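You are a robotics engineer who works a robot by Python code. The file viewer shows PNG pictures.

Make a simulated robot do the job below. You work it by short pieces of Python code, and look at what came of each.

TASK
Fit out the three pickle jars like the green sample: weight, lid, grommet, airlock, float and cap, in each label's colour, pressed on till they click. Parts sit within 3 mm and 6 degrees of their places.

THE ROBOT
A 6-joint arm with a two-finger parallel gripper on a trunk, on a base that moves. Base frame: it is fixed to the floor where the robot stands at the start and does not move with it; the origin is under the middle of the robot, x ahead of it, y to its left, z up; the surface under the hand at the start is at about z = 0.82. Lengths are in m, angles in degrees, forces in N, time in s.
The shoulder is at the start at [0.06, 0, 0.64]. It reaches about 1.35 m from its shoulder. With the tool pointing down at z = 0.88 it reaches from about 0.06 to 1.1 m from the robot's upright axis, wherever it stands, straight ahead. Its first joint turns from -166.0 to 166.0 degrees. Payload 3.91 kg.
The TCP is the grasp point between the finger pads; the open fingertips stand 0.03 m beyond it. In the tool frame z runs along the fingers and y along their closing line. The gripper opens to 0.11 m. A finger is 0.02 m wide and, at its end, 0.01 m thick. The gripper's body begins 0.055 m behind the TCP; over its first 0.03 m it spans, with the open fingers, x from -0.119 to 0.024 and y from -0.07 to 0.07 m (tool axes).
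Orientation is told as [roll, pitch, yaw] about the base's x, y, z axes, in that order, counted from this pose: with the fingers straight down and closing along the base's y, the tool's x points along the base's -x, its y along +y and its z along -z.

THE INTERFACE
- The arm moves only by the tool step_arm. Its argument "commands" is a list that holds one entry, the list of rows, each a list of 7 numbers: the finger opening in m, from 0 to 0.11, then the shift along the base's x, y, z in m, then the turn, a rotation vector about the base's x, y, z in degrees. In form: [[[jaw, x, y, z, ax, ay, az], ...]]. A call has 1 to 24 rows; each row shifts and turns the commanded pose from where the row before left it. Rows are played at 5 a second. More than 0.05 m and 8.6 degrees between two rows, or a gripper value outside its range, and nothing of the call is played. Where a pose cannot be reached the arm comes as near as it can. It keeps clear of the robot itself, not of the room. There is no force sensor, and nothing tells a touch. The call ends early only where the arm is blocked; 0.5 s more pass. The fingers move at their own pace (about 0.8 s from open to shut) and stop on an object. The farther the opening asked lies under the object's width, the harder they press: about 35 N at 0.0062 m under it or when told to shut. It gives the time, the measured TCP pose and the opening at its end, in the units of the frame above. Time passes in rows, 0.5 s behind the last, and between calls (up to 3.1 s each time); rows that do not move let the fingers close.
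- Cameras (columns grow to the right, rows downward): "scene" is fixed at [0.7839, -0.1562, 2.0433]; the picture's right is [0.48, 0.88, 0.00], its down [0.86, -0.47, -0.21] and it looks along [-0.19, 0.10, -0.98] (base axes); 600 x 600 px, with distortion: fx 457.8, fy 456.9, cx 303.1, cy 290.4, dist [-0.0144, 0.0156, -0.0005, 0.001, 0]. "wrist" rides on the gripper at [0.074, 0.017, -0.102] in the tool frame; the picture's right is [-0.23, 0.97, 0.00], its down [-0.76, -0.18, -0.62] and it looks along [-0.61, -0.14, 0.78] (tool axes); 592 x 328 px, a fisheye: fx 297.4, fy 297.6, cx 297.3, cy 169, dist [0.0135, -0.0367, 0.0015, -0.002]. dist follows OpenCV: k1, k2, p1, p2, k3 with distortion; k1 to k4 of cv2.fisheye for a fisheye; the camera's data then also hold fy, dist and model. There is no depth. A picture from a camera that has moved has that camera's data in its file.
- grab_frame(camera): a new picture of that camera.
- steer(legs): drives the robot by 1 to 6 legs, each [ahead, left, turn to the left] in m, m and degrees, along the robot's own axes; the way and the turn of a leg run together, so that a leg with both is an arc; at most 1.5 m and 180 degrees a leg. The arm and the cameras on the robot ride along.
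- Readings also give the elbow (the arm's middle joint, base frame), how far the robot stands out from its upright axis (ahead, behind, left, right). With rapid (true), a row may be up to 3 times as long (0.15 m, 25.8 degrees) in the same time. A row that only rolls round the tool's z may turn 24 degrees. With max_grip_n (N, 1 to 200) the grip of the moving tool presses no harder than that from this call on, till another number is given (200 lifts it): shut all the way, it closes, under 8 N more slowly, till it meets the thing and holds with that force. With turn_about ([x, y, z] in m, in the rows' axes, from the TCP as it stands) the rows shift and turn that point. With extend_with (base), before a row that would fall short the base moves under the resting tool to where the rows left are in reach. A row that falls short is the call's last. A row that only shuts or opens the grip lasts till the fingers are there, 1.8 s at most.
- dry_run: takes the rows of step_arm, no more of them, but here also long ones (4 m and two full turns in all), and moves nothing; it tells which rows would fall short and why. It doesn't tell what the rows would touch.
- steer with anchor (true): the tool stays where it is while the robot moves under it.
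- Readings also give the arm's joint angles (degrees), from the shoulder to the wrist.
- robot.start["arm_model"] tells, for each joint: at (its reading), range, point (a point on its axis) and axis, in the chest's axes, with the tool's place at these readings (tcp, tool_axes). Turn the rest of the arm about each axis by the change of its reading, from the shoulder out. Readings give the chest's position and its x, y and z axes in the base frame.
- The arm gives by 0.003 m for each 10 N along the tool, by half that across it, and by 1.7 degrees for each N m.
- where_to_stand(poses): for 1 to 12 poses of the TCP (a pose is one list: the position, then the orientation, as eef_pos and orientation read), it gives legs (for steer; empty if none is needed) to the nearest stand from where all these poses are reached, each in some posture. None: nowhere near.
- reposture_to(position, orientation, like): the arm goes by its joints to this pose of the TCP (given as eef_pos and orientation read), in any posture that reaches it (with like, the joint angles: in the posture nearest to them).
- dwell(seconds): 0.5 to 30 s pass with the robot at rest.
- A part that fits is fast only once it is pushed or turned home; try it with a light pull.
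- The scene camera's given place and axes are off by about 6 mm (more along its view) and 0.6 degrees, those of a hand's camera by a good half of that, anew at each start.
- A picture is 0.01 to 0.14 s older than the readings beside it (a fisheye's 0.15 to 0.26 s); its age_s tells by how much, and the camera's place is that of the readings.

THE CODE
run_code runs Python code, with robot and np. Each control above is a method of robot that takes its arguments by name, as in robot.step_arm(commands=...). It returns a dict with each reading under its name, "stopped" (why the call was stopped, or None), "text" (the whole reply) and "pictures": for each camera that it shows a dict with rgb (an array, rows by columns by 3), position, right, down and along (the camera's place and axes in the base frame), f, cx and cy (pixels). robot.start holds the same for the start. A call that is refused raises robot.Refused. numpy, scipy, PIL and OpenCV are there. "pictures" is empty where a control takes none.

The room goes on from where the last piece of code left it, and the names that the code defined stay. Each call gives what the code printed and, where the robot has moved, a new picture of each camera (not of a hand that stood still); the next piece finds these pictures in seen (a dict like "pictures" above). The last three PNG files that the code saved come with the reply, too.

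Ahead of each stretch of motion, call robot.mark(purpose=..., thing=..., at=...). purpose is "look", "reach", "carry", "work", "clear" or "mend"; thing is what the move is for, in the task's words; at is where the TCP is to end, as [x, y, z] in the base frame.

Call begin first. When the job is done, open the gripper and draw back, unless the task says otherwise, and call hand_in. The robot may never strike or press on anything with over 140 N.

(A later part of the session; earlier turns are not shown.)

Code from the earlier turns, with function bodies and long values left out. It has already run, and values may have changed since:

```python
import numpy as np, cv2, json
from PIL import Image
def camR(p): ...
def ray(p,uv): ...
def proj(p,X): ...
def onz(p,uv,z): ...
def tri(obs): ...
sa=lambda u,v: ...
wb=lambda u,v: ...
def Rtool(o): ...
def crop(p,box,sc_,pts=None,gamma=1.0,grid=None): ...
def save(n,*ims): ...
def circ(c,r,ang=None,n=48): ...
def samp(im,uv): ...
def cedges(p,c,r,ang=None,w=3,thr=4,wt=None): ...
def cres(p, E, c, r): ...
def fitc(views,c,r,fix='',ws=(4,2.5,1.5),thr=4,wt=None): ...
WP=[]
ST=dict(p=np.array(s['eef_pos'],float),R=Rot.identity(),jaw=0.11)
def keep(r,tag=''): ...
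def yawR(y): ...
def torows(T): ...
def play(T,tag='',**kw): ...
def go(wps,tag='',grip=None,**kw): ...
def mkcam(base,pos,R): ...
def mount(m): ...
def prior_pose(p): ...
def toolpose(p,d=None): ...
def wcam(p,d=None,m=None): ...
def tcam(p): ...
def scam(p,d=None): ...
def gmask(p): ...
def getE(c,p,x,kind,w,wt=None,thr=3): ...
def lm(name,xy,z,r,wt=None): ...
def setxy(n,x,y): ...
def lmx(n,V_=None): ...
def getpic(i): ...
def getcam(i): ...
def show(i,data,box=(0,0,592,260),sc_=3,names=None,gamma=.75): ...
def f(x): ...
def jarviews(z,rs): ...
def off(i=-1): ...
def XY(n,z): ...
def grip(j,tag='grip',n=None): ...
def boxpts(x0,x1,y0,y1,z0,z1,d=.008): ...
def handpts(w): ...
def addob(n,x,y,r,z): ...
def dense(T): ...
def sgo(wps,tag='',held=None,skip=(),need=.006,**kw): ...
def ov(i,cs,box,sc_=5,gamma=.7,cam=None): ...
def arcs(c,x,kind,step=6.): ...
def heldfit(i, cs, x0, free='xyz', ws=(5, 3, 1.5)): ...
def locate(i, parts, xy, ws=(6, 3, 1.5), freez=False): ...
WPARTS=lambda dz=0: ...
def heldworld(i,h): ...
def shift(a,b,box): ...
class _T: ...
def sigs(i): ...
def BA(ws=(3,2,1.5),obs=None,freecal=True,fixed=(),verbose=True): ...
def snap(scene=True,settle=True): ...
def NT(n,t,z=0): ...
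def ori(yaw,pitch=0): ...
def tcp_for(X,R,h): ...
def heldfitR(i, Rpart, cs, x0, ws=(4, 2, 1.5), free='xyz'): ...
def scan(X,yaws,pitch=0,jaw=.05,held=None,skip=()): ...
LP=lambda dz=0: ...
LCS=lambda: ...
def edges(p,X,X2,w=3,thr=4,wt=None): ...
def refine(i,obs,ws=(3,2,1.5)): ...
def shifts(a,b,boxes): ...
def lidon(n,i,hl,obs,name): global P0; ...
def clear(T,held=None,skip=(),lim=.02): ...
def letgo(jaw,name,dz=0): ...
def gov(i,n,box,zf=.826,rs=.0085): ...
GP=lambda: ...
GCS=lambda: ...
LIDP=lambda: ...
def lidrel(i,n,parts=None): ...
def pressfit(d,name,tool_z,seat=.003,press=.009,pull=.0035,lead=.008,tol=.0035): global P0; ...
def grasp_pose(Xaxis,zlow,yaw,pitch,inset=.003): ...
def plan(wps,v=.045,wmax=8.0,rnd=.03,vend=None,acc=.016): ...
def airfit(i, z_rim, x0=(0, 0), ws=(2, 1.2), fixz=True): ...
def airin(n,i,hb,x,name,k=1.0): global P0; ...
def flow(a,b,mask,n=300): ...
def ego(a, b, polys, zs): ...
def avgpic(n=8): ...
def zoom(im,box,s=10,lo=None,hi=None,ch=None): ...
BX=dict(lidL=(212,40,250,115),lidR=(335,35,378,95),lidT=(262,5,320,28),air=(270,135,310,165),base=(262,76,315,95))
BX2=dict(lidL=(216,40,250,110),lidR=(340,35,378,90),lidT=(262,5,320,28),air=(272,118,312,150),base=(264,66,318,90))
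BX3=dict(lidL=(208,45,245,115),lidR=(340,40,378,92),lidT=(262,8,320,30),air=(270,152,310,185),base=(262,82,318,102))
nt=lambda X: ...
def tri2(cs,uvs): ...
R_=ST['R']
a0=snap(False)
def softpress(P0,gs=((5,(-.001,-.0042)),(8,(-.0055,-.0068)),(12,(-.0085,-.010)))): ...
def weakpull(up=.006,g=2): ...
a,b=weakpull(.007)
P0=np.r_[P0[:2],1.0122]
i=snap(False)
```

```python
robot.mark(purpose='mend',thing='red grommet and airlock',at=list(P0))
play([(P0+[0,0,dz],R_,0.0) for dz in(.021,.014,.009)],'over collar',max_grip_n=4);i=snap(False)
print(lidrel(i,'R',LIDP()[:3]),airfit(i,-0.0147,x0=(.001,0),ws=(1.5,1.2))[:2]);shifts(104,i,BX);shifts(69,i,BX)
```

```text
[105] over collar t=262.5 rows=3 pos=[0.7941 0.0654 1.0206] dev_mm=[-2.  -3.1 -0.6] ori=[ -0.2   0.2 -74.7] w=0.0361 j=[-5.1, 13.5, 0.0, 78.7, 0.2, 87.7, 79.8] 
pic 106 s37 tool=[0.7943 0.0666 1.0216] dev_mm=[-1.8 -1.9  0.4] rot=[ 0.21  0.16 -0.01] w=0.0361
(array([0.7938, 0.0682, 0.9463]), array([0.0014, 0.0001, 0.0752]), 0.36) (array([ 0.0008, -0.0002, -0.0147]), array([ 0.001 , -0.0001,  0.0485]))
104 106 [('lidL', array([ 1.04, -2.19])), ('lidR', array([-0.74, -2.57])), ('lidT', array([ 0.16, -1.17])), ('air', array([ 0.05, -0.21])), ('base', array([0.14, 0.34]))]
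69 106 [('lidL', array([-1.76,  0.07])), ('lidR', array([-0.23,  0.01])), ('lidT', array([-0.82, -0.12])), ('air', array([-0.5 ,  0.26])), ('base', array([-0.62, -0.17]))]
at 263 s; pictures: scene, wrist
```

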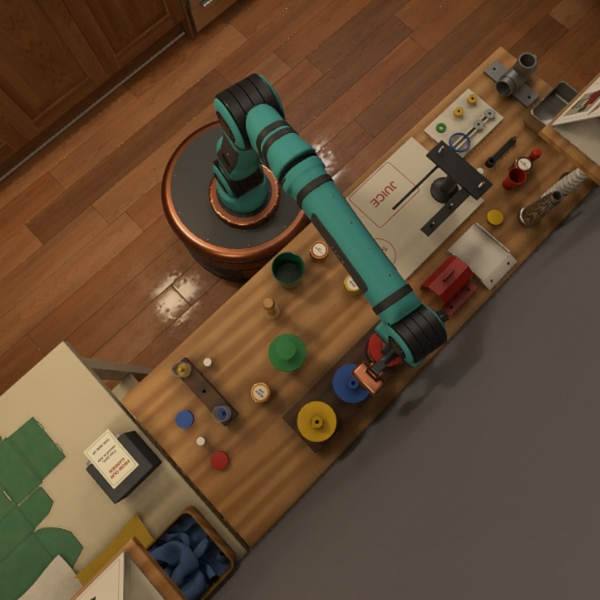

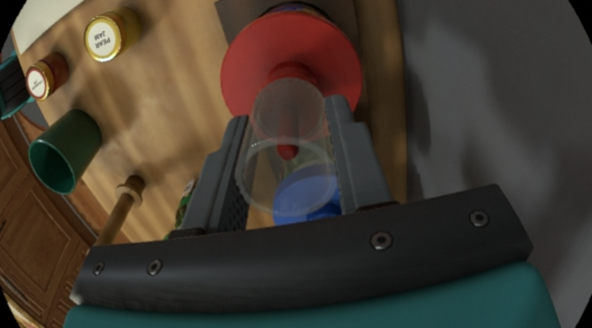

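```python
P0=np.r_[P0[:2],1.0132]
robot.mark(purpose='mend',thing='red grommet and airlock',at=list(P0))
play([(P0+[0,0,dz],R_,0.0) for dz in(.005,.002,0,-.0017,-.0033)],'gentle press');a1=snap(False)
print(lidrel(a1,'R',LIDP()[:3])[1]);shifts(i,a1,BX)
a,b=weakpull(.005,1)
for q in(a,b):print(lidrel(q,'R',LIDP()[:3])[1])
shifts(a1,a,BX);shifts(a,b,BX)
save('a.png',*[crop(WP[q],(200,0,385,240),3,None,.6,20) for q in(a1,a,b)])
```

```text
[106] gentle press t=264.4 rows=5 pos=[0.795  0.0658 1.0111] dev_mm=[-1.1 -2.7  1.2] ori=[ -0.2   0.2 -74.7] w=0.0361 j=[-5.1, 13.5, 0.0, 79.8, 0.2, 86.6, 79.8] 
pic 107 s37 tool=[0.7947 0.0665 1.0117] dev_mm=[-1.4 -2.   1.8] rot=[0.22 0.13 0.01] w=0.0361
[0.0017 0.0002 0.0648]
106 107 [('lidL', array([-3.81,  3.11])), ('lidR', array([2.97, 5.21])), ('lidT', array([-0.23,  1.35])), ('air', array([-0.15,  3.92])), ('base', array([-0.3 ,  1.13]))]
[107] relax grip t=265.4 rows=2 pos=[0.7951 0.0657 1.0111] dev_mm=[-1.  -2.8  1.2] ori=[ -0.1   0.2 -74.7] w=0.0361 j=[-5.1, 13.5, 0.0, 79.8, 0.2, 86.6, 79.8] 
pic 108 s37 tool=[0.7948 0.0664 1.0116] dev_mm=[-1.3 -2.1  1.7] rot=[0.21 0.12 0.01] w=0.0361
[108] light pull t=266.9 rows=3 pos=[0.7947 0.0669 1.0143] dev_mm=[-1.4 -1.6 -0.6] ori=[ -0.2   0.2 -74.7] w=0.0361 j=[-5.2, 13.5, 0.0, 79.5, 0.1, 87.0, 79.8] 
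pic 109 s37 tool=[0.7948 0.0674 1.0149] dev_mm=[-1.3 -1.1  0. ] rot=[0.25 0.18 0.  ] w=0.0361
[0.0018 0.0001 0.065 ]
[0.0012 0.0002 0.0681]
107 108 [('lidL', array([-0.14, -0.19])), ('lidR', array([-0.16, -0.28])), ('lidT', array([-0.18, -0.01])), ('air', array([-0.01,  0.09])), ('base', array([ 0.07, -0.01]))]
108 109 [('lidL', array([ 1.58, -0.59])), ('lidR', array([-0.68, -0.71])), ('lidT', array([0.24, 0.26])), ('air', array([ 0.04, -0.14])), ('base', array([0.02, 0.14]))]
at 267 s; pictures: scene, wrist, a.png
```

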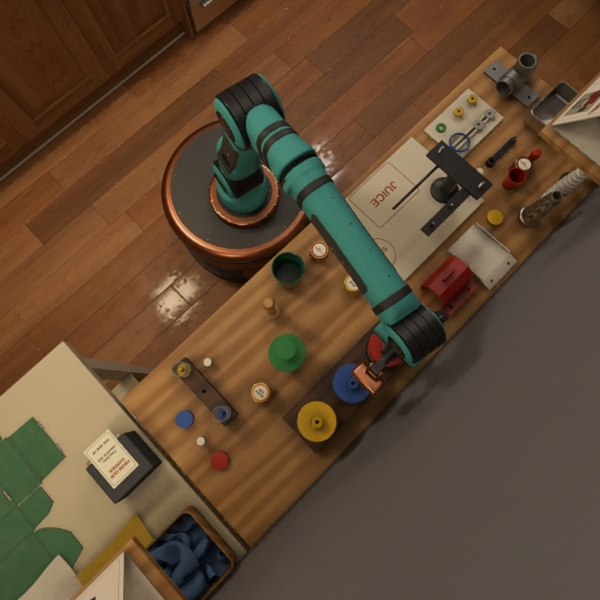

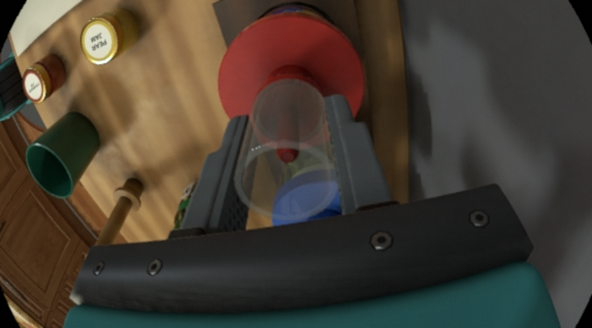

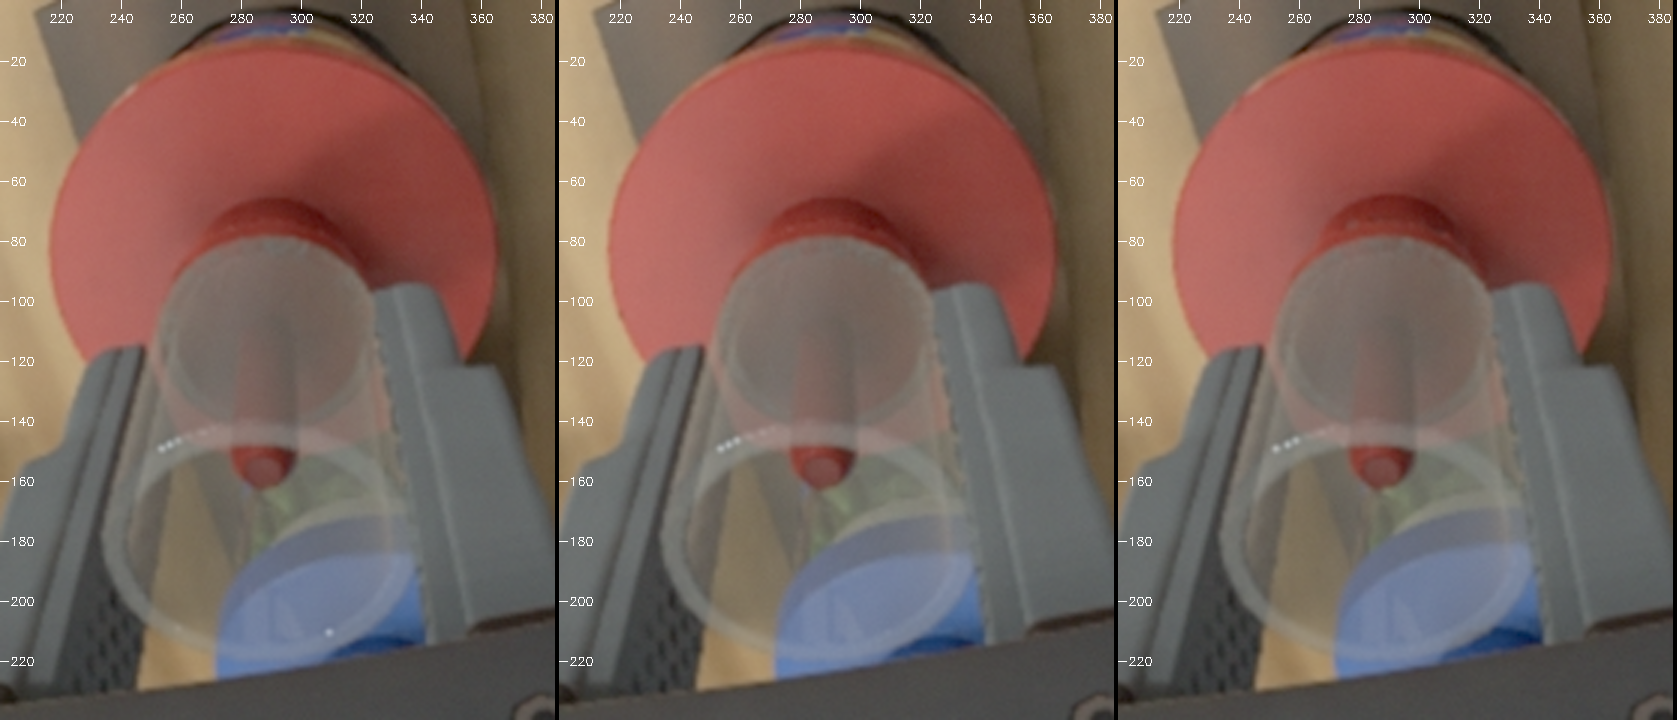

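```python
P0=np.r_[P0[:2],1.0108]
robot.mark(purpose='mend',thing='red grommet and airlock',at=list(P0))
play([(P0+[0,0,dz],R_,0.0) for dz in(.001,-.001,-.0025,-.0036)],'gentle press',max_grip_n=6);a1=snap(False)
print(lidrel(a1,'R',LIDP()[:3])[1]);shifts(109,a1,BX)
a,b=weakpull(.0055,1)
for q in(a,b):print(lidrel(q,'R',LIDP()[:3])[1])
shifts(a1,a,BX);shifts(a,b,BX)
```

```text
[109] gentle press t=268.3 rows=4 pos=[0.7942 0.0667 1.008 ] dev_mm=[-1.9 -1.8  0.8] ori=[  0.1  -0.1 -74.7] w=0.0361 j=[-5.2, 13.3, 0.0, 80.2, 0.0, 86.1, 79.9] 
pic 110 s37 tool=[0.7931 0.0665 1.0093] dev_mm=[-3.  -2.   2.1] rot=[ 0.12 -0.16 -0.04] w=0.0361
[0.0014 0.0004 0.0641]
109 110 [('lidL', array([-1.41,  1.11])), ('lidR', array([0.77, 0.1 ])), ('lidT', array([-0.27,  0.15])), ('air', array([-0.12,  0.25])), ('base', array([ 0.01, -0.16]))]
[110] relax grip t=269.5 rows=2 pos=[0.7934 0.0661 1.0097] dev_mm=[-2.7 -2.4  2.5] ori=[  0.    0.  -74.7] w=0.0358 j=[-5.2, 13.4, 0.0, 80.2, 0.0, 86.2, 79.9] 
pic 111 s37 tool=[0.7931 0.0661 1.0099] dev_mm=[-3.  -2.4  2.7] rot=[ 0.07 -0.09  0.01] w=0.0358
[111] light pull t=271.2 rows=3 pos=[0.7933 0.0665 1.0134] dev_mm=[-2.8 -2.   0.7] ori=[ -0.1   0.  -74.7] w=0.0358 j=[-5.2, 13.4, 0.0, 79.8, 0.0, 86.6, 79.9] 
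pic 112 s37 tool=[0.7932 0.0666 1.0134] dev_mm=[-2.9 -1.9  0.7] rot=[ 0.04 -0.01 -0.01] w=0.0358
[0.0016 0.0006 0.063 ]
[0.0017 0.0004 0.0664]
110 111 [('lidL', array([-0.21,  0.01])), ('lidR', array([ 0.15, -0.14])), ('lidT', array([0.1 , 0.08])), ('air', array([-0.08,  1.2 ])), ('base', array([-0.15,  0.5 ]))]
111 112 [('lidL', array([ 0.87, -1.67])), ('lidR', array([-0.89, -0.92])), ('lidT', array([-0.1 , -0.58])), ('air', array([ 0.14, -0.09])), ('base', array([ 0.11, -0.01]))]
at 272 s; pictures: scene, wrist
```

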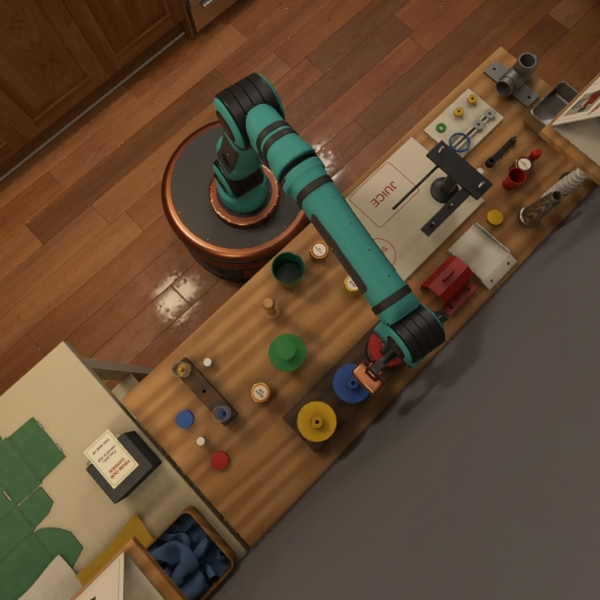

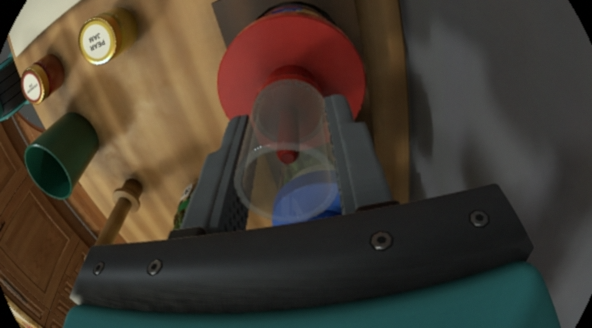

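```python
Pt=np.array([.7962,.0697,1.001])
robot.mark(purpose='mend',thing='red grommet and airlock',at=list(Pt))
p=ST['p'].copy();p[2]=1.009
play([(p,R_,0.0),(p,R_,.043)],'set, open')
play([(Pt+[0,0,.003],R_,.043),(Pt,R_,.043),(Pt,R_,0.0)],'grip base',max_grip_n=20);a=snap(False)
print(lidrel(a,'R',LIDP()[:3])[1],airfit(a,-0.0274,x0=(0,0),ws=(1.5,1.2))[:2])
play([(Pt+[0,0,dz],R_,0.0) for dz in(.008,.018,.027,.030,.025,.016,.009)],'clear, over collar');i=snap(False)
print(lidrel(i,'R',LIDP()[:3])[1],airfit(i,-0.0274,x0=(0,0),ws=(1.5,1.2))[:2]);shifts(a,i,BX3)
```

```text
[112] set, open t=272.6 rows=2 pos=[0.7931 0.0665 1.0096] dev_mm=[-3.  -2.   0.6] ori=[ -0.1   0.  -74.7] w=0.0431 j=[-5.2, 13.4, 0.0, 80.2, 0.0, 86.2, 79.9] 
[112] grip base t=274.1 rows=3 pos=[0.7938 0.0674 1.0009] dev_mm=[-2.4 -2.3 -0.1] ori=[ -0.2   0.  -74.7] w=0.0364 j=[-5.3, 13.5, 0.0, 80.9, 0.0, 85.6, 80.0] 
pic 113 s37 tool=[0.7933 0.0675 1.0013] dev_mm=[-2.9 -2.2  0.3] rot=[0.03 0.23 0.  ] w=0.0364
[0.0008 0.0002 0.0549] (array([-0.0007, -0.0002, -0.0274]), array([-0.    ,  0.0001,  0.0358]))
[113] clear, over collar t=276.6 rows=7 pos=[0.7933 0.0676 1.0101] dev_mm=[-2.9 -2.1  0.1] ori=[ -0.2   0.  -74.7] w=0.0364 j=[-5.3, 13.5, 0.0, 79.9, 0.0, 86.6, 80.0] 
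pic 114 s37 tool=[0.793  0.0679 1.0099] dev_mm=[-3.2 -1.8 -0.1] rot=[-0.02  0.2  -0.03] w=0.0364
[0.0001 0.0005 0.063 ] (array([-0.0006, -0.0001, -0.0274]), array([-0.0001,  0.    ,  0.0358]))
113 114 [('lidL', array([ 3.84, -2.81])), ('lidR', array([-1.89, -2.65])), ('lidT', array([ 0.68, -0.71])), ('air', array([-0.78, -0.38])), ('base', array([ 0.23, -0.15]))]
at 277 s; pictures: scene, wrist
```

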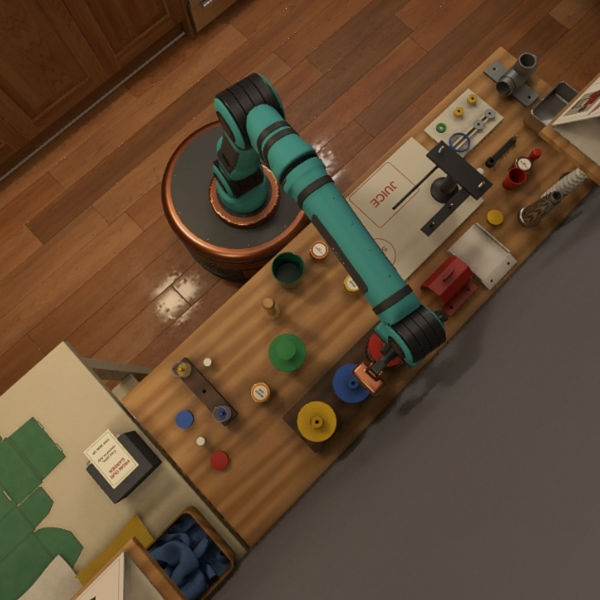

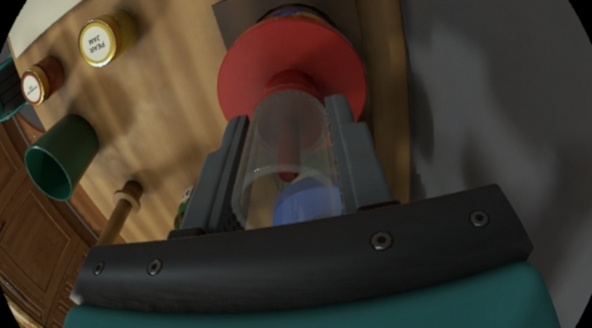

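```python
P0=Pt+[.0002,-.0003,.0003]
robot.mark(purpose='mend',thing='red grommet and airlock',at=list(P0))
r=play([(P0+[0,0,dz],R_,0.0) for dz in(.008,.005,.002,-.001)],'seat')
if r['eef_pos'][2]>1.005:print('blocked');snap(False)
else:
    play([(P0+[0,0,dz],R_,0.0) for dz in(-.004,-.0068)],'press');a1=snap(False)
    play([(P0+[0,0,dz],R_,0.0) for dz in(-.004,-.0015)],'ease')
    a,b=weakpull(.005,1)
    for q in(a1,a,b):print(lidrel(q,'R',LIDP()[:3])[1])
    shifts(a1,a,BX3);shifts(a,b,BX3)
    save('a.png',*[crop(WP[q],(200,0,385,240),3,None,.6,20) for q in(a1,a,b)])
```

```text
[114] seat t=278.2 rows=4 pos=[0.7932 0.0674 1.0011] dev_mm=[-3.2 -2.   0.8] ori=[ -0.2   0.  -74.7] w=0.0364 j=[-5.2, 13.5, 0.0, 80.9, 0.0, 85.6, 79.9] 
[114] press t=278.9 rows=2 pos=[0.7933 0.0673 0.9999] dev_mm=[-3.1 -2.1  5.4] ori=[ -0.2   0.  -74.7] w=0.0364 j=[-5.3, 13.6, 0.0, 81.0, 0.0, 85.4, 80.0] 
pic 115 s37 tool=[0.7934 0.0682 1.    ] dev_mm=[-3.  -1.2  5.5] rot=[-0.09  0.33 -0.03] w=0.0364
[115] ease t=279.9 rows=2 pos=[0.7934 0.0672 0.9999] dev_mm=[-3.  -2.2  0.1] ori=[ -0.4   0.1 -74.7] w=0.0364 j=[-5.2, 13.5, 0.0, 81.0, 0.0, 85.5, 79.9] 
[115] relax grip t=280.8 rows=2 pos=[0.7933 0.0669 0.9999] dev_mm=[-3.1 -2.5  0.1] ori=[ -0.1  -0.1 -74.7] w=0.0375 j=[-5.3, 13.4, 0.0, 81.1, -0.1, 85.3, 80.0] 
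pic 116 s37 tool=[0.7936 0.0666 1.0001] dev_mm=[-2.8 -2.8  0.3] rot=[-0.05  0.13  0.02] w=0.0375
[116] light pull t=282.4 rows=3 pos=[0.7933 0.0662 1.0036] dev_mm=[-3.1 -3.2 -1.2] ori=[ -0.1  -0.1 -74.7] w=0.0375 j=[-5.3, 13.4, 0.0, 80.7, -0.1, 85.8, 80.0] 
pic 117 s37 tool=[0.7928 0.0663 1.0048] dev_mm=[-3.6 -3.1  0. ] rot=[-0.08  0.06 -0.05] w=0.0375
[0.0007 0.0004 0.0529]
[0.0013 0.0002 0.0535]
[0.0009 0.0007 0.0583]
115 116 [('lidL', array([-0.52, -0.87])), ('lidR', array([-0.09, -0.67])), ('lidT', array([-0.44, -0.81])), ('air', array([-0.27,  0.25])), ('base', array([0.02, 0.06]))]
116 117 [('lidL', array([ 2.79, -1.58])), ('lidR', array([-0.63, -1.56])), ('lidT', array([ 0.89, -0.55])), ('air', array([-0.25, -0.38])), ('base', array([ 0.11, -0.17]))]
at 283 s; pictures: scene, wrist, a.png
```

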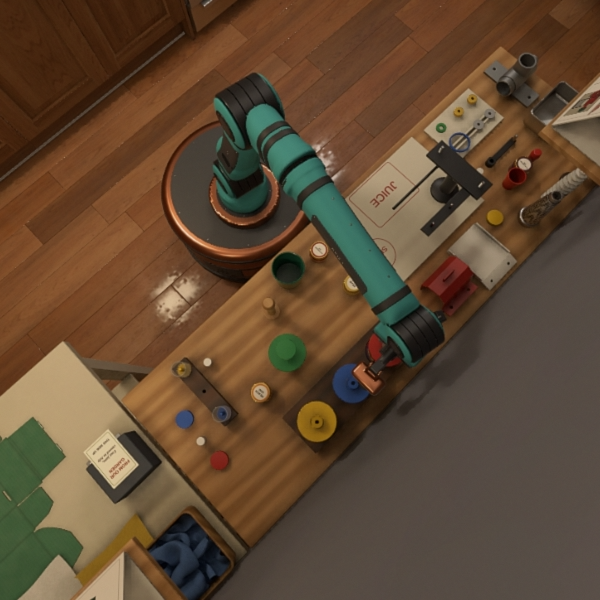

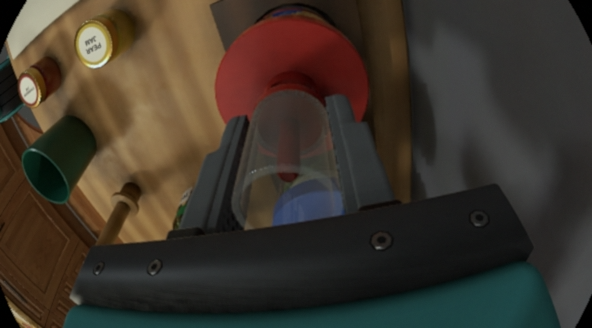

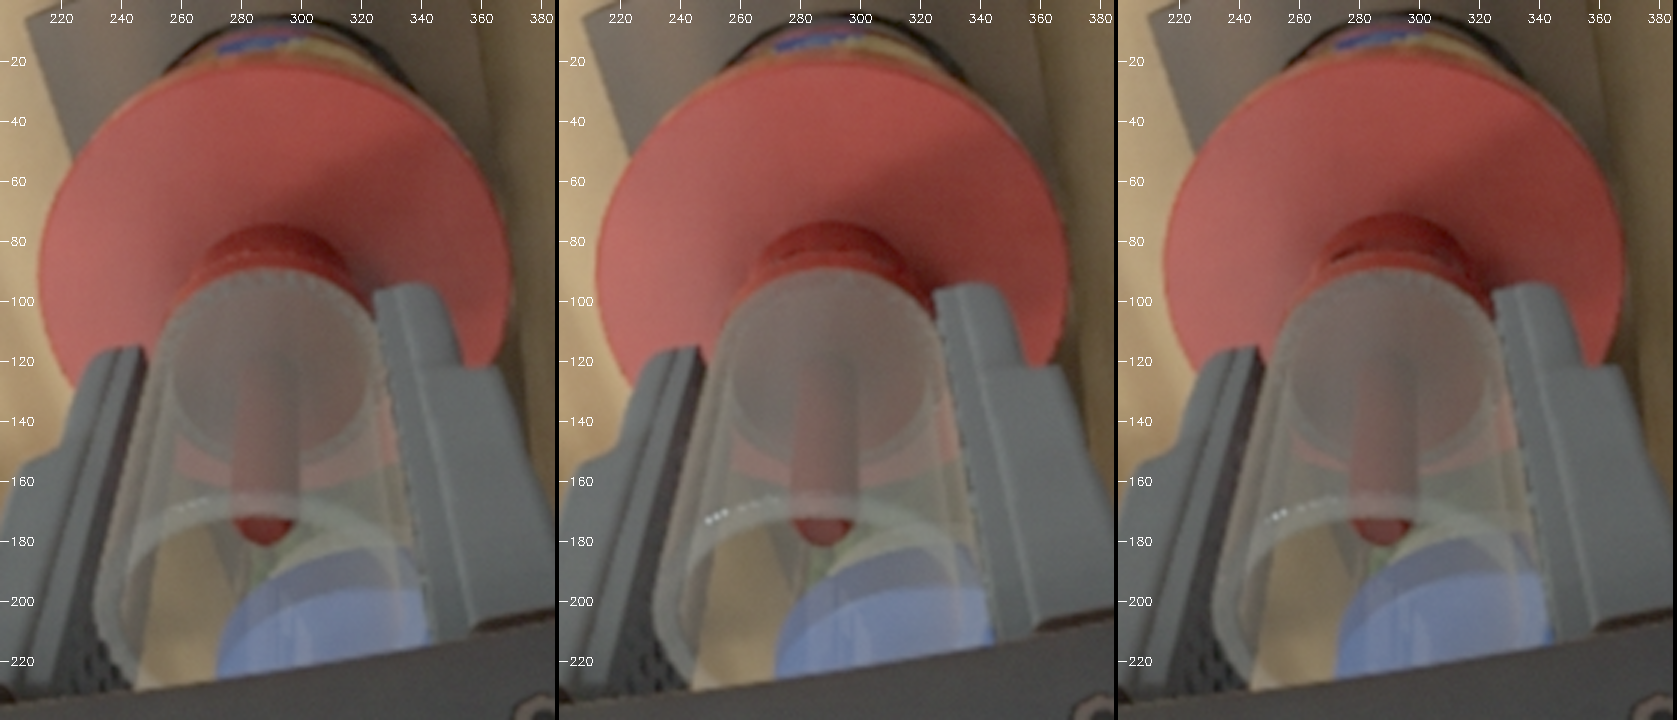

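```python
BX4=dict(lidL=(208,60,232,115),lidR=(350,45,378,92),lidT=(262,12,320,30),tube=(272,165,305,186),rimL=(226,175,250,215),baseE=(262,84,318,98))
for p_ in[(113,115),(113,116),(87,113),(114,115),(113,114),(87,116),(115,116)]:shifts(*p_,BX4)
bx=(225,55,350,135)
r1=np.hstack([zoom(WP[q],bx,5,ch=0) for q in(87,113,114)]);r2=np.hstack([zoom(WP[q],bx,5,ch=0) for q in(115,116,117)])
Image.fromarray(np.vstack([r1,r2])).save('a.png')
```

```text
113 115 [('lidL', array([-0.38,  0.88])), ('lidR', array([0.14, 0.28])), ('lidT', array([0.06, 0.42])), ('tube', array([0.22, 0.08])), ('rimL', array([ 0.02, -0.19])), ('baseE', array([-0.15,  0.09]))]
113 116 [('lidL', array([-0.91,  0.02])), ('lidR', array([-0.07, -0.67])), ('lidT', array([-0.38, -0.49])), ('tube', array([-0.11,  0.36])), ('rimL', array([-0.09,  0.39])), ('baseE', array([-0.03,  0.1 ]))]
87 113 [('lidL', array([ 0.14, -0.17])), ('lidR', array([0.58, 0.1 ])), ('lidT', array([ 0.35, -0.12])), ('tube', array([ 0.27, -0.44])), ('rimL', array([ 0.39, -0.47])), ('baseE', array([ 0.32, -0.5 ]))]
114 115 [('lidL', array([-4.55,  5.12])), ('lidR', array([2.57, 4.34])), ('lidT', array([-0.86,  1.45])), ('tube', array([0.64, 0.04])), ('rimL', array([ 0.01, -0.18])), ('baseE', array([-0.33, -0.25]))]
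113 114 [('lidL', array([ 4.25, -4.25])), ('lidR', array([-2.11, -3.31])), ('lidT', array([ 0.87, -0.86])), ('tube', array([-1.04, -0.34])), ('rimL', array([ 0.04, -0.1 ])), ('baseE', array([0.54, 0.2 ]))]
87 116 [('lidL', array([-0.76, -0.19])), ('lidR', array([ 0.4 , -0.99])), ('lidT', array([-0.09, -0.72])), ('tube', array([ 0.17, -0.12])), ('rimL', array([0.26, 0.01])), ('baseE', array([ 0.03, -0.44]))]
115 116 [('lidL', array([-0.5 , -0.91])), ('lidR', array([-0.16, -0.83])), ('lidT', array([-0.38, -0.86])), ('tube', array([-0.33,  0.3 ])), ('rimL', array([-0.1 ,  0.49])), ('baseE', array([0.11, 0.01]))]
at 283 s; pictures: a.png
```

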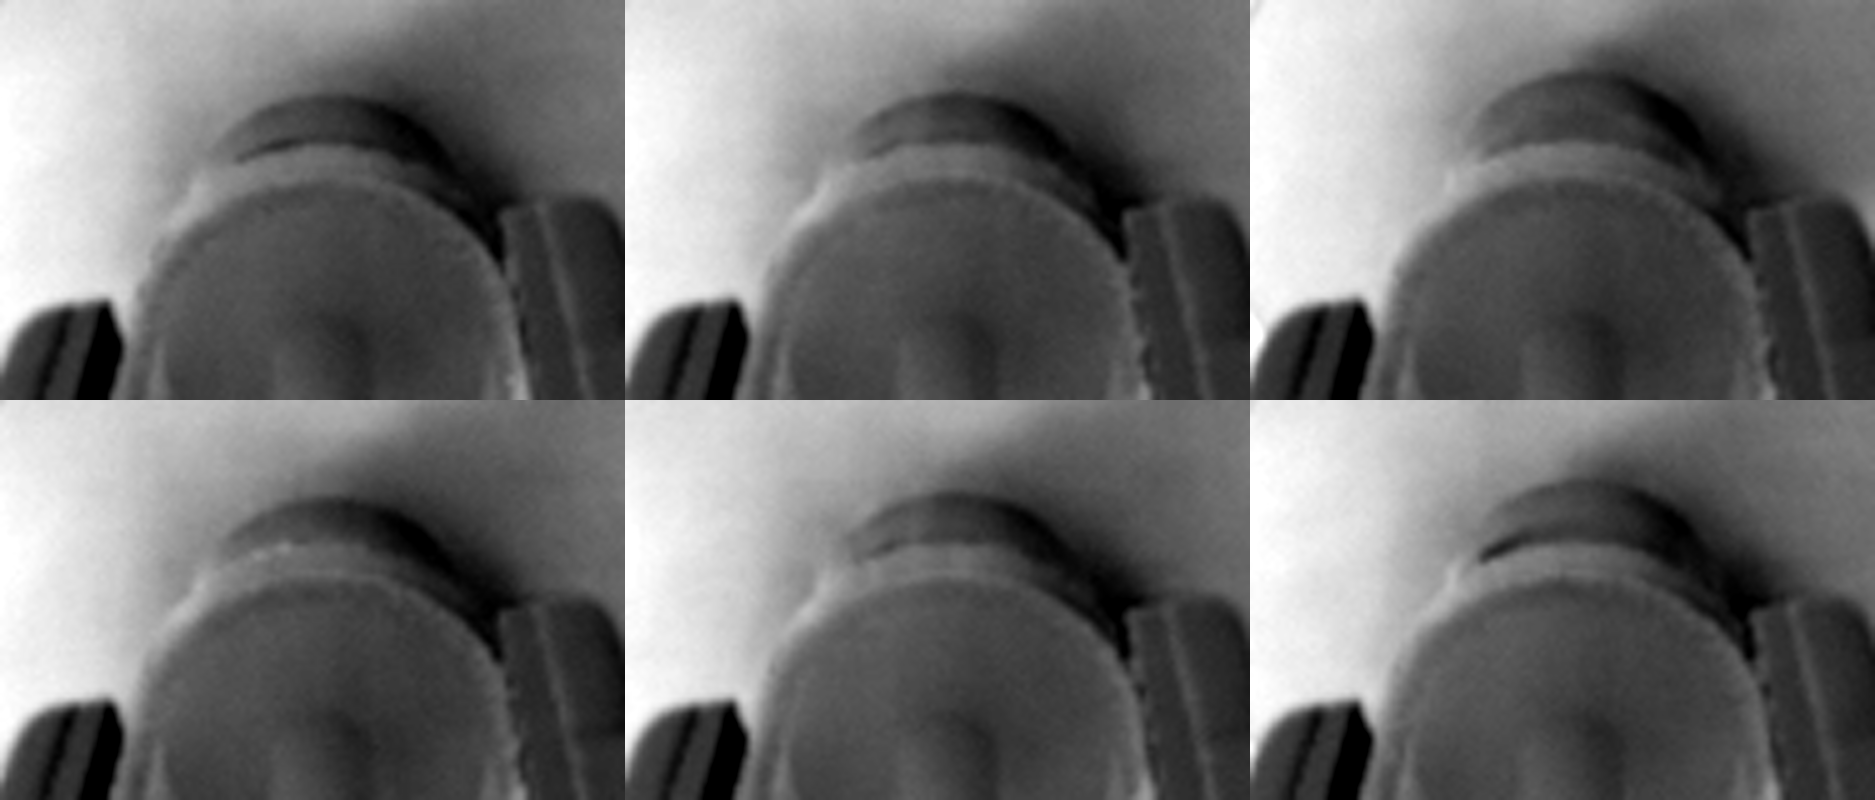

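```python
robot.mark(purpose='mend',thing='red grommet and airlock',at=list(P0))
play([(P0+[0,0,dz],R_,0.0) for dz in(.0045,.012,.022,.030,.025,.016,.009)],'clear, over collar',max_grip_n=20);i=snap(False)
print(lidrel(i,'R',LIDP()[:3])[1]);shifts(114,i,BX4)
```

```text
[117] clear, over collar t=284.8 rows=7 pos=[0.7931 0.0669 1.0108] dev_mm=[-3.3 -2.5  0.5] ori=[ -0.2  -0.1 -74.7] w=0.0364 j=[-5.3, 13.5, 0.0, 80.0, -0.1, 86.4, 80.0] 
pic 118 s37 tool=[0.7933 0.0672 1.011 ] dev_mm=[-3.1 -2.2  0.7] rot=[-0.12  0.17  0.01] w=0.0364
[0.001  0.0006 0.0625]
114 118 [('lidL', array([-0.49, -1.09])), ('lidR', array([-0.27, -1.29])), ('lidT', array([-0.1 , -1.17])), ('tube', array([-0.13,  0.28])), ('rimL', array([0.15, 0.13])), ('baseE', array([0.33, 0.18]))]
at 285 s; pictures: scene, wrist
```

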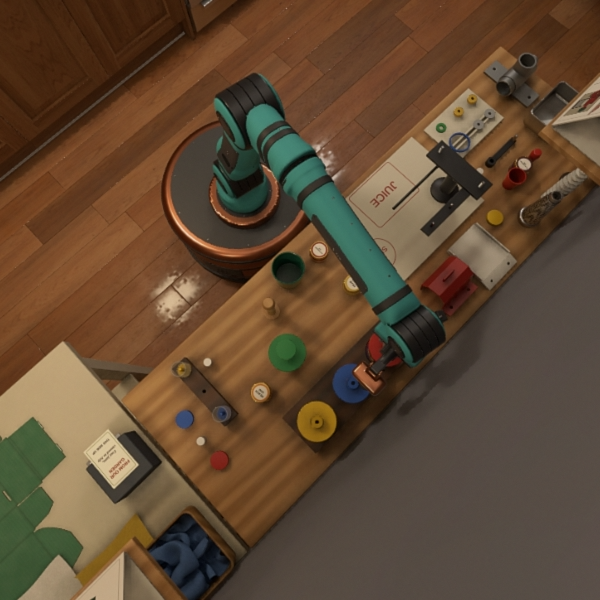

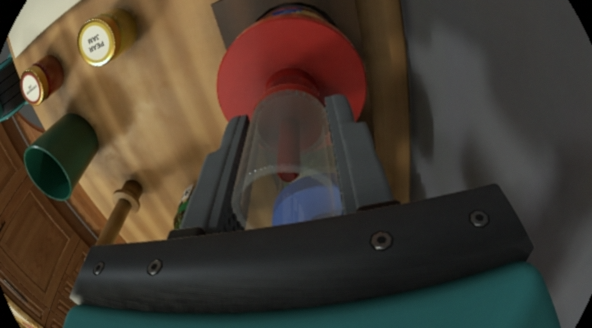

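```python
P0=np.r_[P0[:2]+[.0002,.0003],1.002]
robot.mark(purpose='mend',thing='red grommet and airlock',at=[P0[0],P0[1],1.063])
r=play([(P0+[0,0,dz],R_,0.0) for dz in(.007,.004,.002,0)],'set');s0=snap(False)
if r['eef_pos'][2]>1.0055:print('blocked')
else:
    play([(P0,R_,.046)],'open');s1=snap(False)
    print(lidrel(s0,'R',LIDP()[:3])[1],lidrel(s1,'R',LIDP()[:3])[1]);shifts(s0,s1,BX4)
    PT=np.r_[P0[:2]+[-.0002,.0005],1.0635]
    go([(PT,None,.046)],'up',v=.022,acc=.012)
    play([(PT,R_,.028)],'narrow');A_=snap(False)
    print(lidrel(A_,'R',LIDP()[:3])[1],airfit(A_,.035,x0=(0,0),ws=(2,1.5,1.2),fixz=False)[:2])
    save('a.png',crop(WP[A_],(200,0,385,220),5,None,.7,20))
```

```text
[118] set t=286.4 rows=4 pos=[0.7942 0.0676 1.003 ] dev_mm=[-2.4 -2.1  1. ] ori=[ -0.2  -0.1 -74.7] w=0.0364 j=[-5.3, 13.5, 0.0, 80.7, -0.1, 85.7, 80.0] 
pic 119 s37 tool=[0.7946 0.0684 1.0033] dev_mm=[-2.  -1.3  1.3] rot=[-0.13  0.14  0.01] w=0.0364
[119] open t=287.4 rows=1 pos=[0.7943 0.0692 1.0021] dev_mm=[-2.3 -0.5  0.1] ori=[ -0.2  -0.1 -74.7] w=0.0458 j=[-5.3, 13.5, 0.0, 80.8, -0.1, 85.7, 80.0] 
pic 120 s37 tool=[0.7944 0.0691 1.0028] dev_mm=[-2.2 -0.6  0.8] rot=[-0.14  0.17  0.01] w=0.0458
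[ 0.0005 -0.0001  0.0562] [0.0005 0.0002 0.0556]
119 120 [('lidL', array([0.54, 0.14])), ('lidR', array([ 0.49, -0.24])), ('lidT', array([ 0.54, -0.07])), ('tube', array([ 1.24, -2.04])), ('rimL', array([ 0.71, -1.57])), ('baseE', array([ 0.14, -1.14]))]
[120] up t=289.5 rows=4 pos=[0.7926 0.0701 1.0637] dev_mm=[-3.8 -0.1  0.2] ori=[ -0.2  -0.1 -74.7] w=0.0458 j=[-5.4, 13.9, 0.0, 73.8, -0.1, 92.3, 80.1] 
[120] narrow t=290.4 rows=1 pos=[0.7931 0.0688 1.0648] dev_mm=[-3.3 -1.4  1.3] ori=[  0.    0.3 -74.7] w=0.0306 j=[-5.3, 13.8, 0.0, 73.9, 0.2, 92.1, 80.0] 
pic 121 s37 tool=[0.7928 0.0686 1.0632] dev_mm=[-3.6 -1.6 -0.3] rot=[ 0.29  0.13 -0.01] w=0.0281
[-0.0007  0.0003  0.1176] (array([-0.0005,  0.0004,  0.034 ]), array([-0.0005,  0.001 ,  0.0972]))
at 291 s; pictures: scene, wrist, a.png
```

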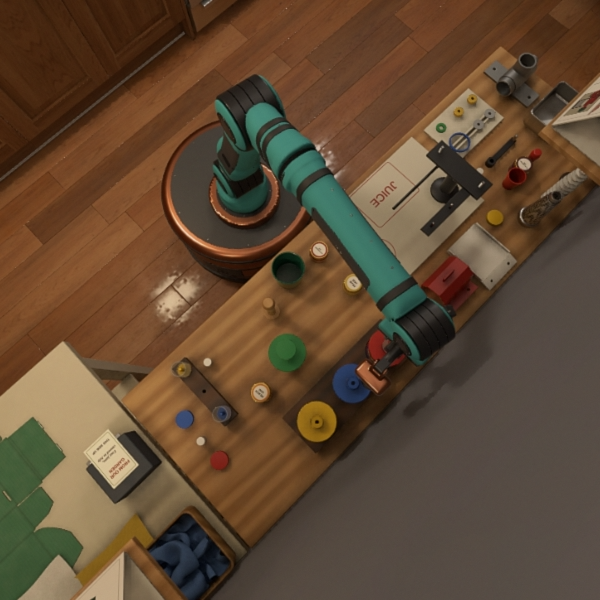

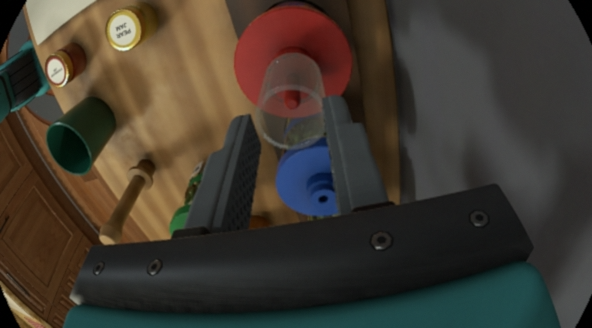

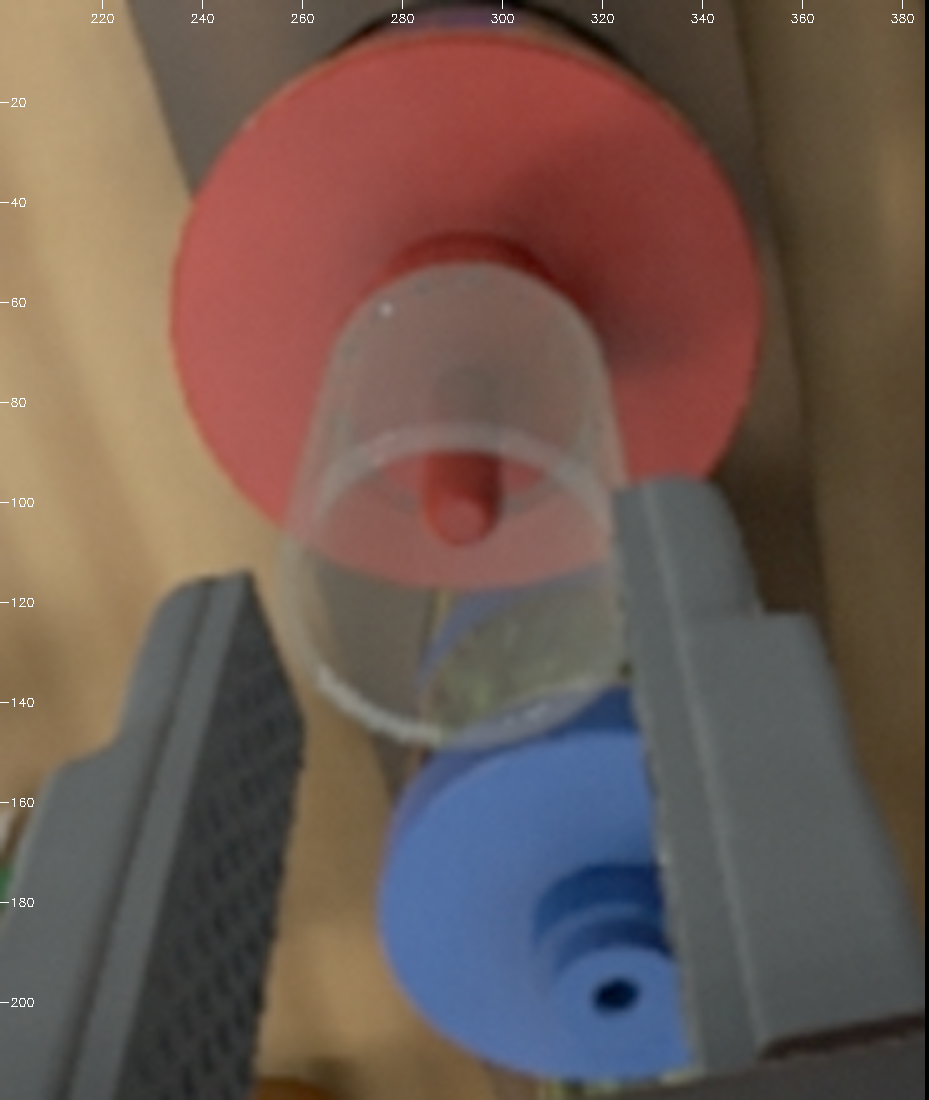

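```python
robot.mark(purpose='mend',thing='red grommet and airlock',at=[PT[0],PT[1],1.057])
pz=lambda z:np.r_[PT[:2],z]
play([(pz(z),R_,.028) for z in(1.060,1.057,1.054,1.0505)],'press rim');B_=snap(False)
play([(pz(z),R_,.028) for z in(1.055,1.060,1.0635)],'draw back');C_=snap(False)
BX5=dict(lidL=(228,35,255,100),lidR=(332,30,360,90),lidT=(262,2,325,20),tube=(280,92,304,112),rimN=(268,80,318,96),rimF=(262,132,312,152),baseE=(270,42,315,62))
for q in(A_,B_,C_):print(lidrel(q,'R',LIDP()[:3])[1],airfit(q,.034 if q!=B_ else .0295,x0=(0,0),ws=(2,1.5,1.2),fixz=False)[:2])
shifts(A_,B_,BX5);shifts(A_,C_,BX5)
save('a.png',*[crop(WP[q],(220,0,365,180),4,None,.6,20) for q in(A_,B_,C_)])
```

```text
[121] press rim t=292.0 rows=4 pos=[0.7935 0.0677 1.0594] dev_mm=[-2.9 -2.5  8.9] ori=[  0.2   0.2 -74.7] w=0.0278 j=[-5.2, 13.8, 0.0, 74.6, 0.2, 91.3, 80.0] 
pic 122 s37 tool=[0.7938 0.0678 1.0595] dev_mm=[-2.6 -2.4  9. ] rot=[ 0.2  -0.03 -0.06] w=0.0278
[122] draw back t=293.5 rows=3 pos=[0.7914 0.0676 1.0642] dev_mm=[-5.  -2.6  0.7] ori=[  0.1   0.  -74.6] w=0.0278 j=[-5.3, 13.7, 0.0, 74.0, 0.0, 92.0, 80.0] 
pic 123 s37 tool=[0.792  0.0681 1.0646] dev_mm=[-4.4 -2.1  1.1] rot=[ 0.02 -0.07  0.03] w=0.0278
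[-0.0007  0.0003  0.1176] (array([-0.0005,  0.0004,  0.034 ]), array([-0.0005,  0.001 ,  0.0972]))
[-0.0007 -0.0002  0.1125] (array([-0.0008,  0.0002,  0.0304]), array([-0.0006,  0.0005,  0.0936]))
[-0.0002 -0.0004  0.1182] (array([-0.0005,  0.0001,  0.0359]), array([-0.0001,  0.0004,  0.099 ]))
121 122 [('lidL', array([-1.98,  2.02])), ('lidR', array([0.49, 1.91])), ('lidT', array([-0.68,  0.75])), ('tube', array([-0.71,  3.89])), ('rimN', array([-0.64,  3.61])), ('rimF', None), ('baseE', array([-0.58,  1.78]))]
121 123 [('lidL', array([-0.98, -0.8 ])), ('lidR', array([-1.16, -0.61])), ('lidT', array([-0.94, -0.63])), ('tube', array([-0.95, -1.76])), ('rimN', array([-0.98, -1.32])), ('rimF', array([ 1.01, -1.46])), ('baseE', array([-0.87, -1.05]))]
at 294 s; pictures: scene, wrist, a.png
```

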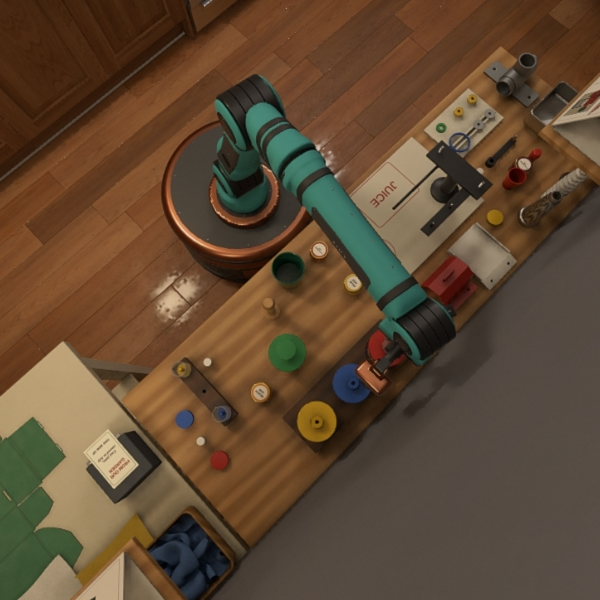

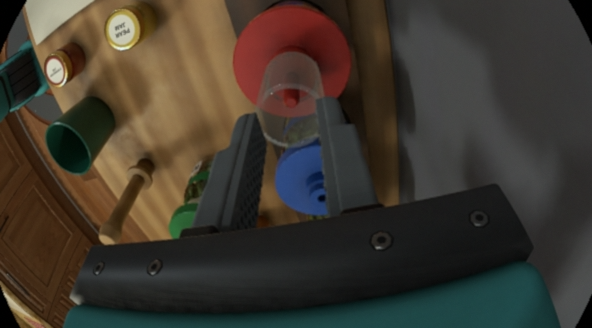

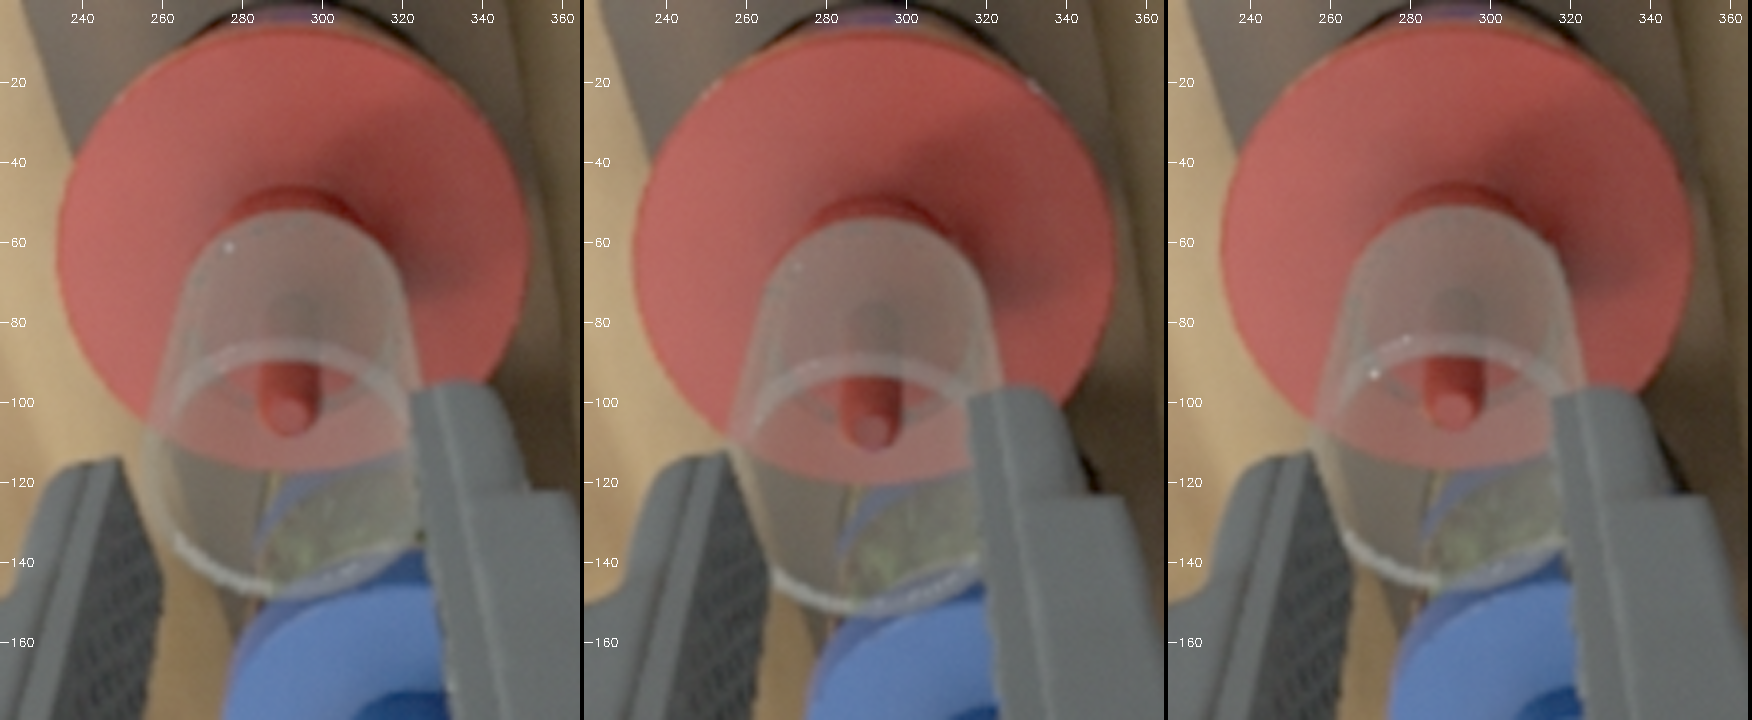

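```python
Pt=np.array([.7970,.0701,.9985])
robot.mark(purpose='mend',thing='red grommet and airlock',at=list(Pt))
play([(PT,R_,.046)],'open');go([(Pt,None,.046)],'down along',v=.022,acc=.012,vend=.005);i=snap(False)
print(lidrel(i,'R',LIDP()[:3])[1],airfit(i,-.029,x0=(0,0),ws=(2,1.5,1.2),fixz=False)[:2],airfit(120,-.0262,x0=(0,0),ws=(2,1.5,1.2),fixz=False)[:2],airfit(116,-.0274,x0=(0,0),ws=(2,1.5,1.2),fixz=False)[:2]);shifts(116,i,BX4);shifts(120,i,BX4)
save('a.png',*[crop(WP[q],(200,0,385,240),3,None,.6,20) for q in(116,120,i)])
```

```text
[123] open t=294.5 rows=1 pos=[0.7913 0.0676 1.0639] dev_mm=[-5.1 -2.6  0.4] ori=[  0.   -0.1 -74.6] w=0.0455 j=[-5.3, 13.7, 0.0, 74.0, -0.1, 92.0, 80.0] 
[123] down along t=296.0 rows=5 pos=[0.7925 0.0693 0.9991] dev_mm=[-4.5 -0.8  0.6] ori=[  0.    0.  -74.6] w=0.0455 j=[-5.4, 13.4, 0.0, 81.2, 0.0, 85.1, 80.1] 
pic 124 s37 tool=[0.7938 0.0687 0.9995] dev_mm=[-3.2 -1.4  1. ] rot=[-0.03 -0.06  0.06] w=0.0455
[-0.     -0.0003  0.0525] (array([ 0.0003,  0.0001, -0.0306]), array([0.0002, 0.0003, 0.0326])) (array([ 0.0002,  0.    , -0.0276]), array([0.0005, 0.0004, 0.0355])) (array([ 0.0018,  0.0002, -0.0308]), array([0.0011, 0.0005, 0.0324]))
116 124 [('lidL', array([-0.35,  2.7 ])), ('lidR', array([-0.83,  1.04])), ('lidT', array([-0.61,  2.57])), ('tube', array([0.34, 2.99])), ('rimL', array([0.39, 3.12])), ('baseE', array([0.13, 2.  ]))]
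120 124 [('lidL', array([-1.9 ,  3.01])), ('lidR', array([-0.54,  0.99])), ('lidT', array([-1.12,  2.  ])), ('tube', array([-0.84,  5.04])), ('rimL', array([-0.54,  4.51])), ('baseE', array([-0.02,  3.05]))]
at 297 s; pictures: scene, wrist, a.png
```

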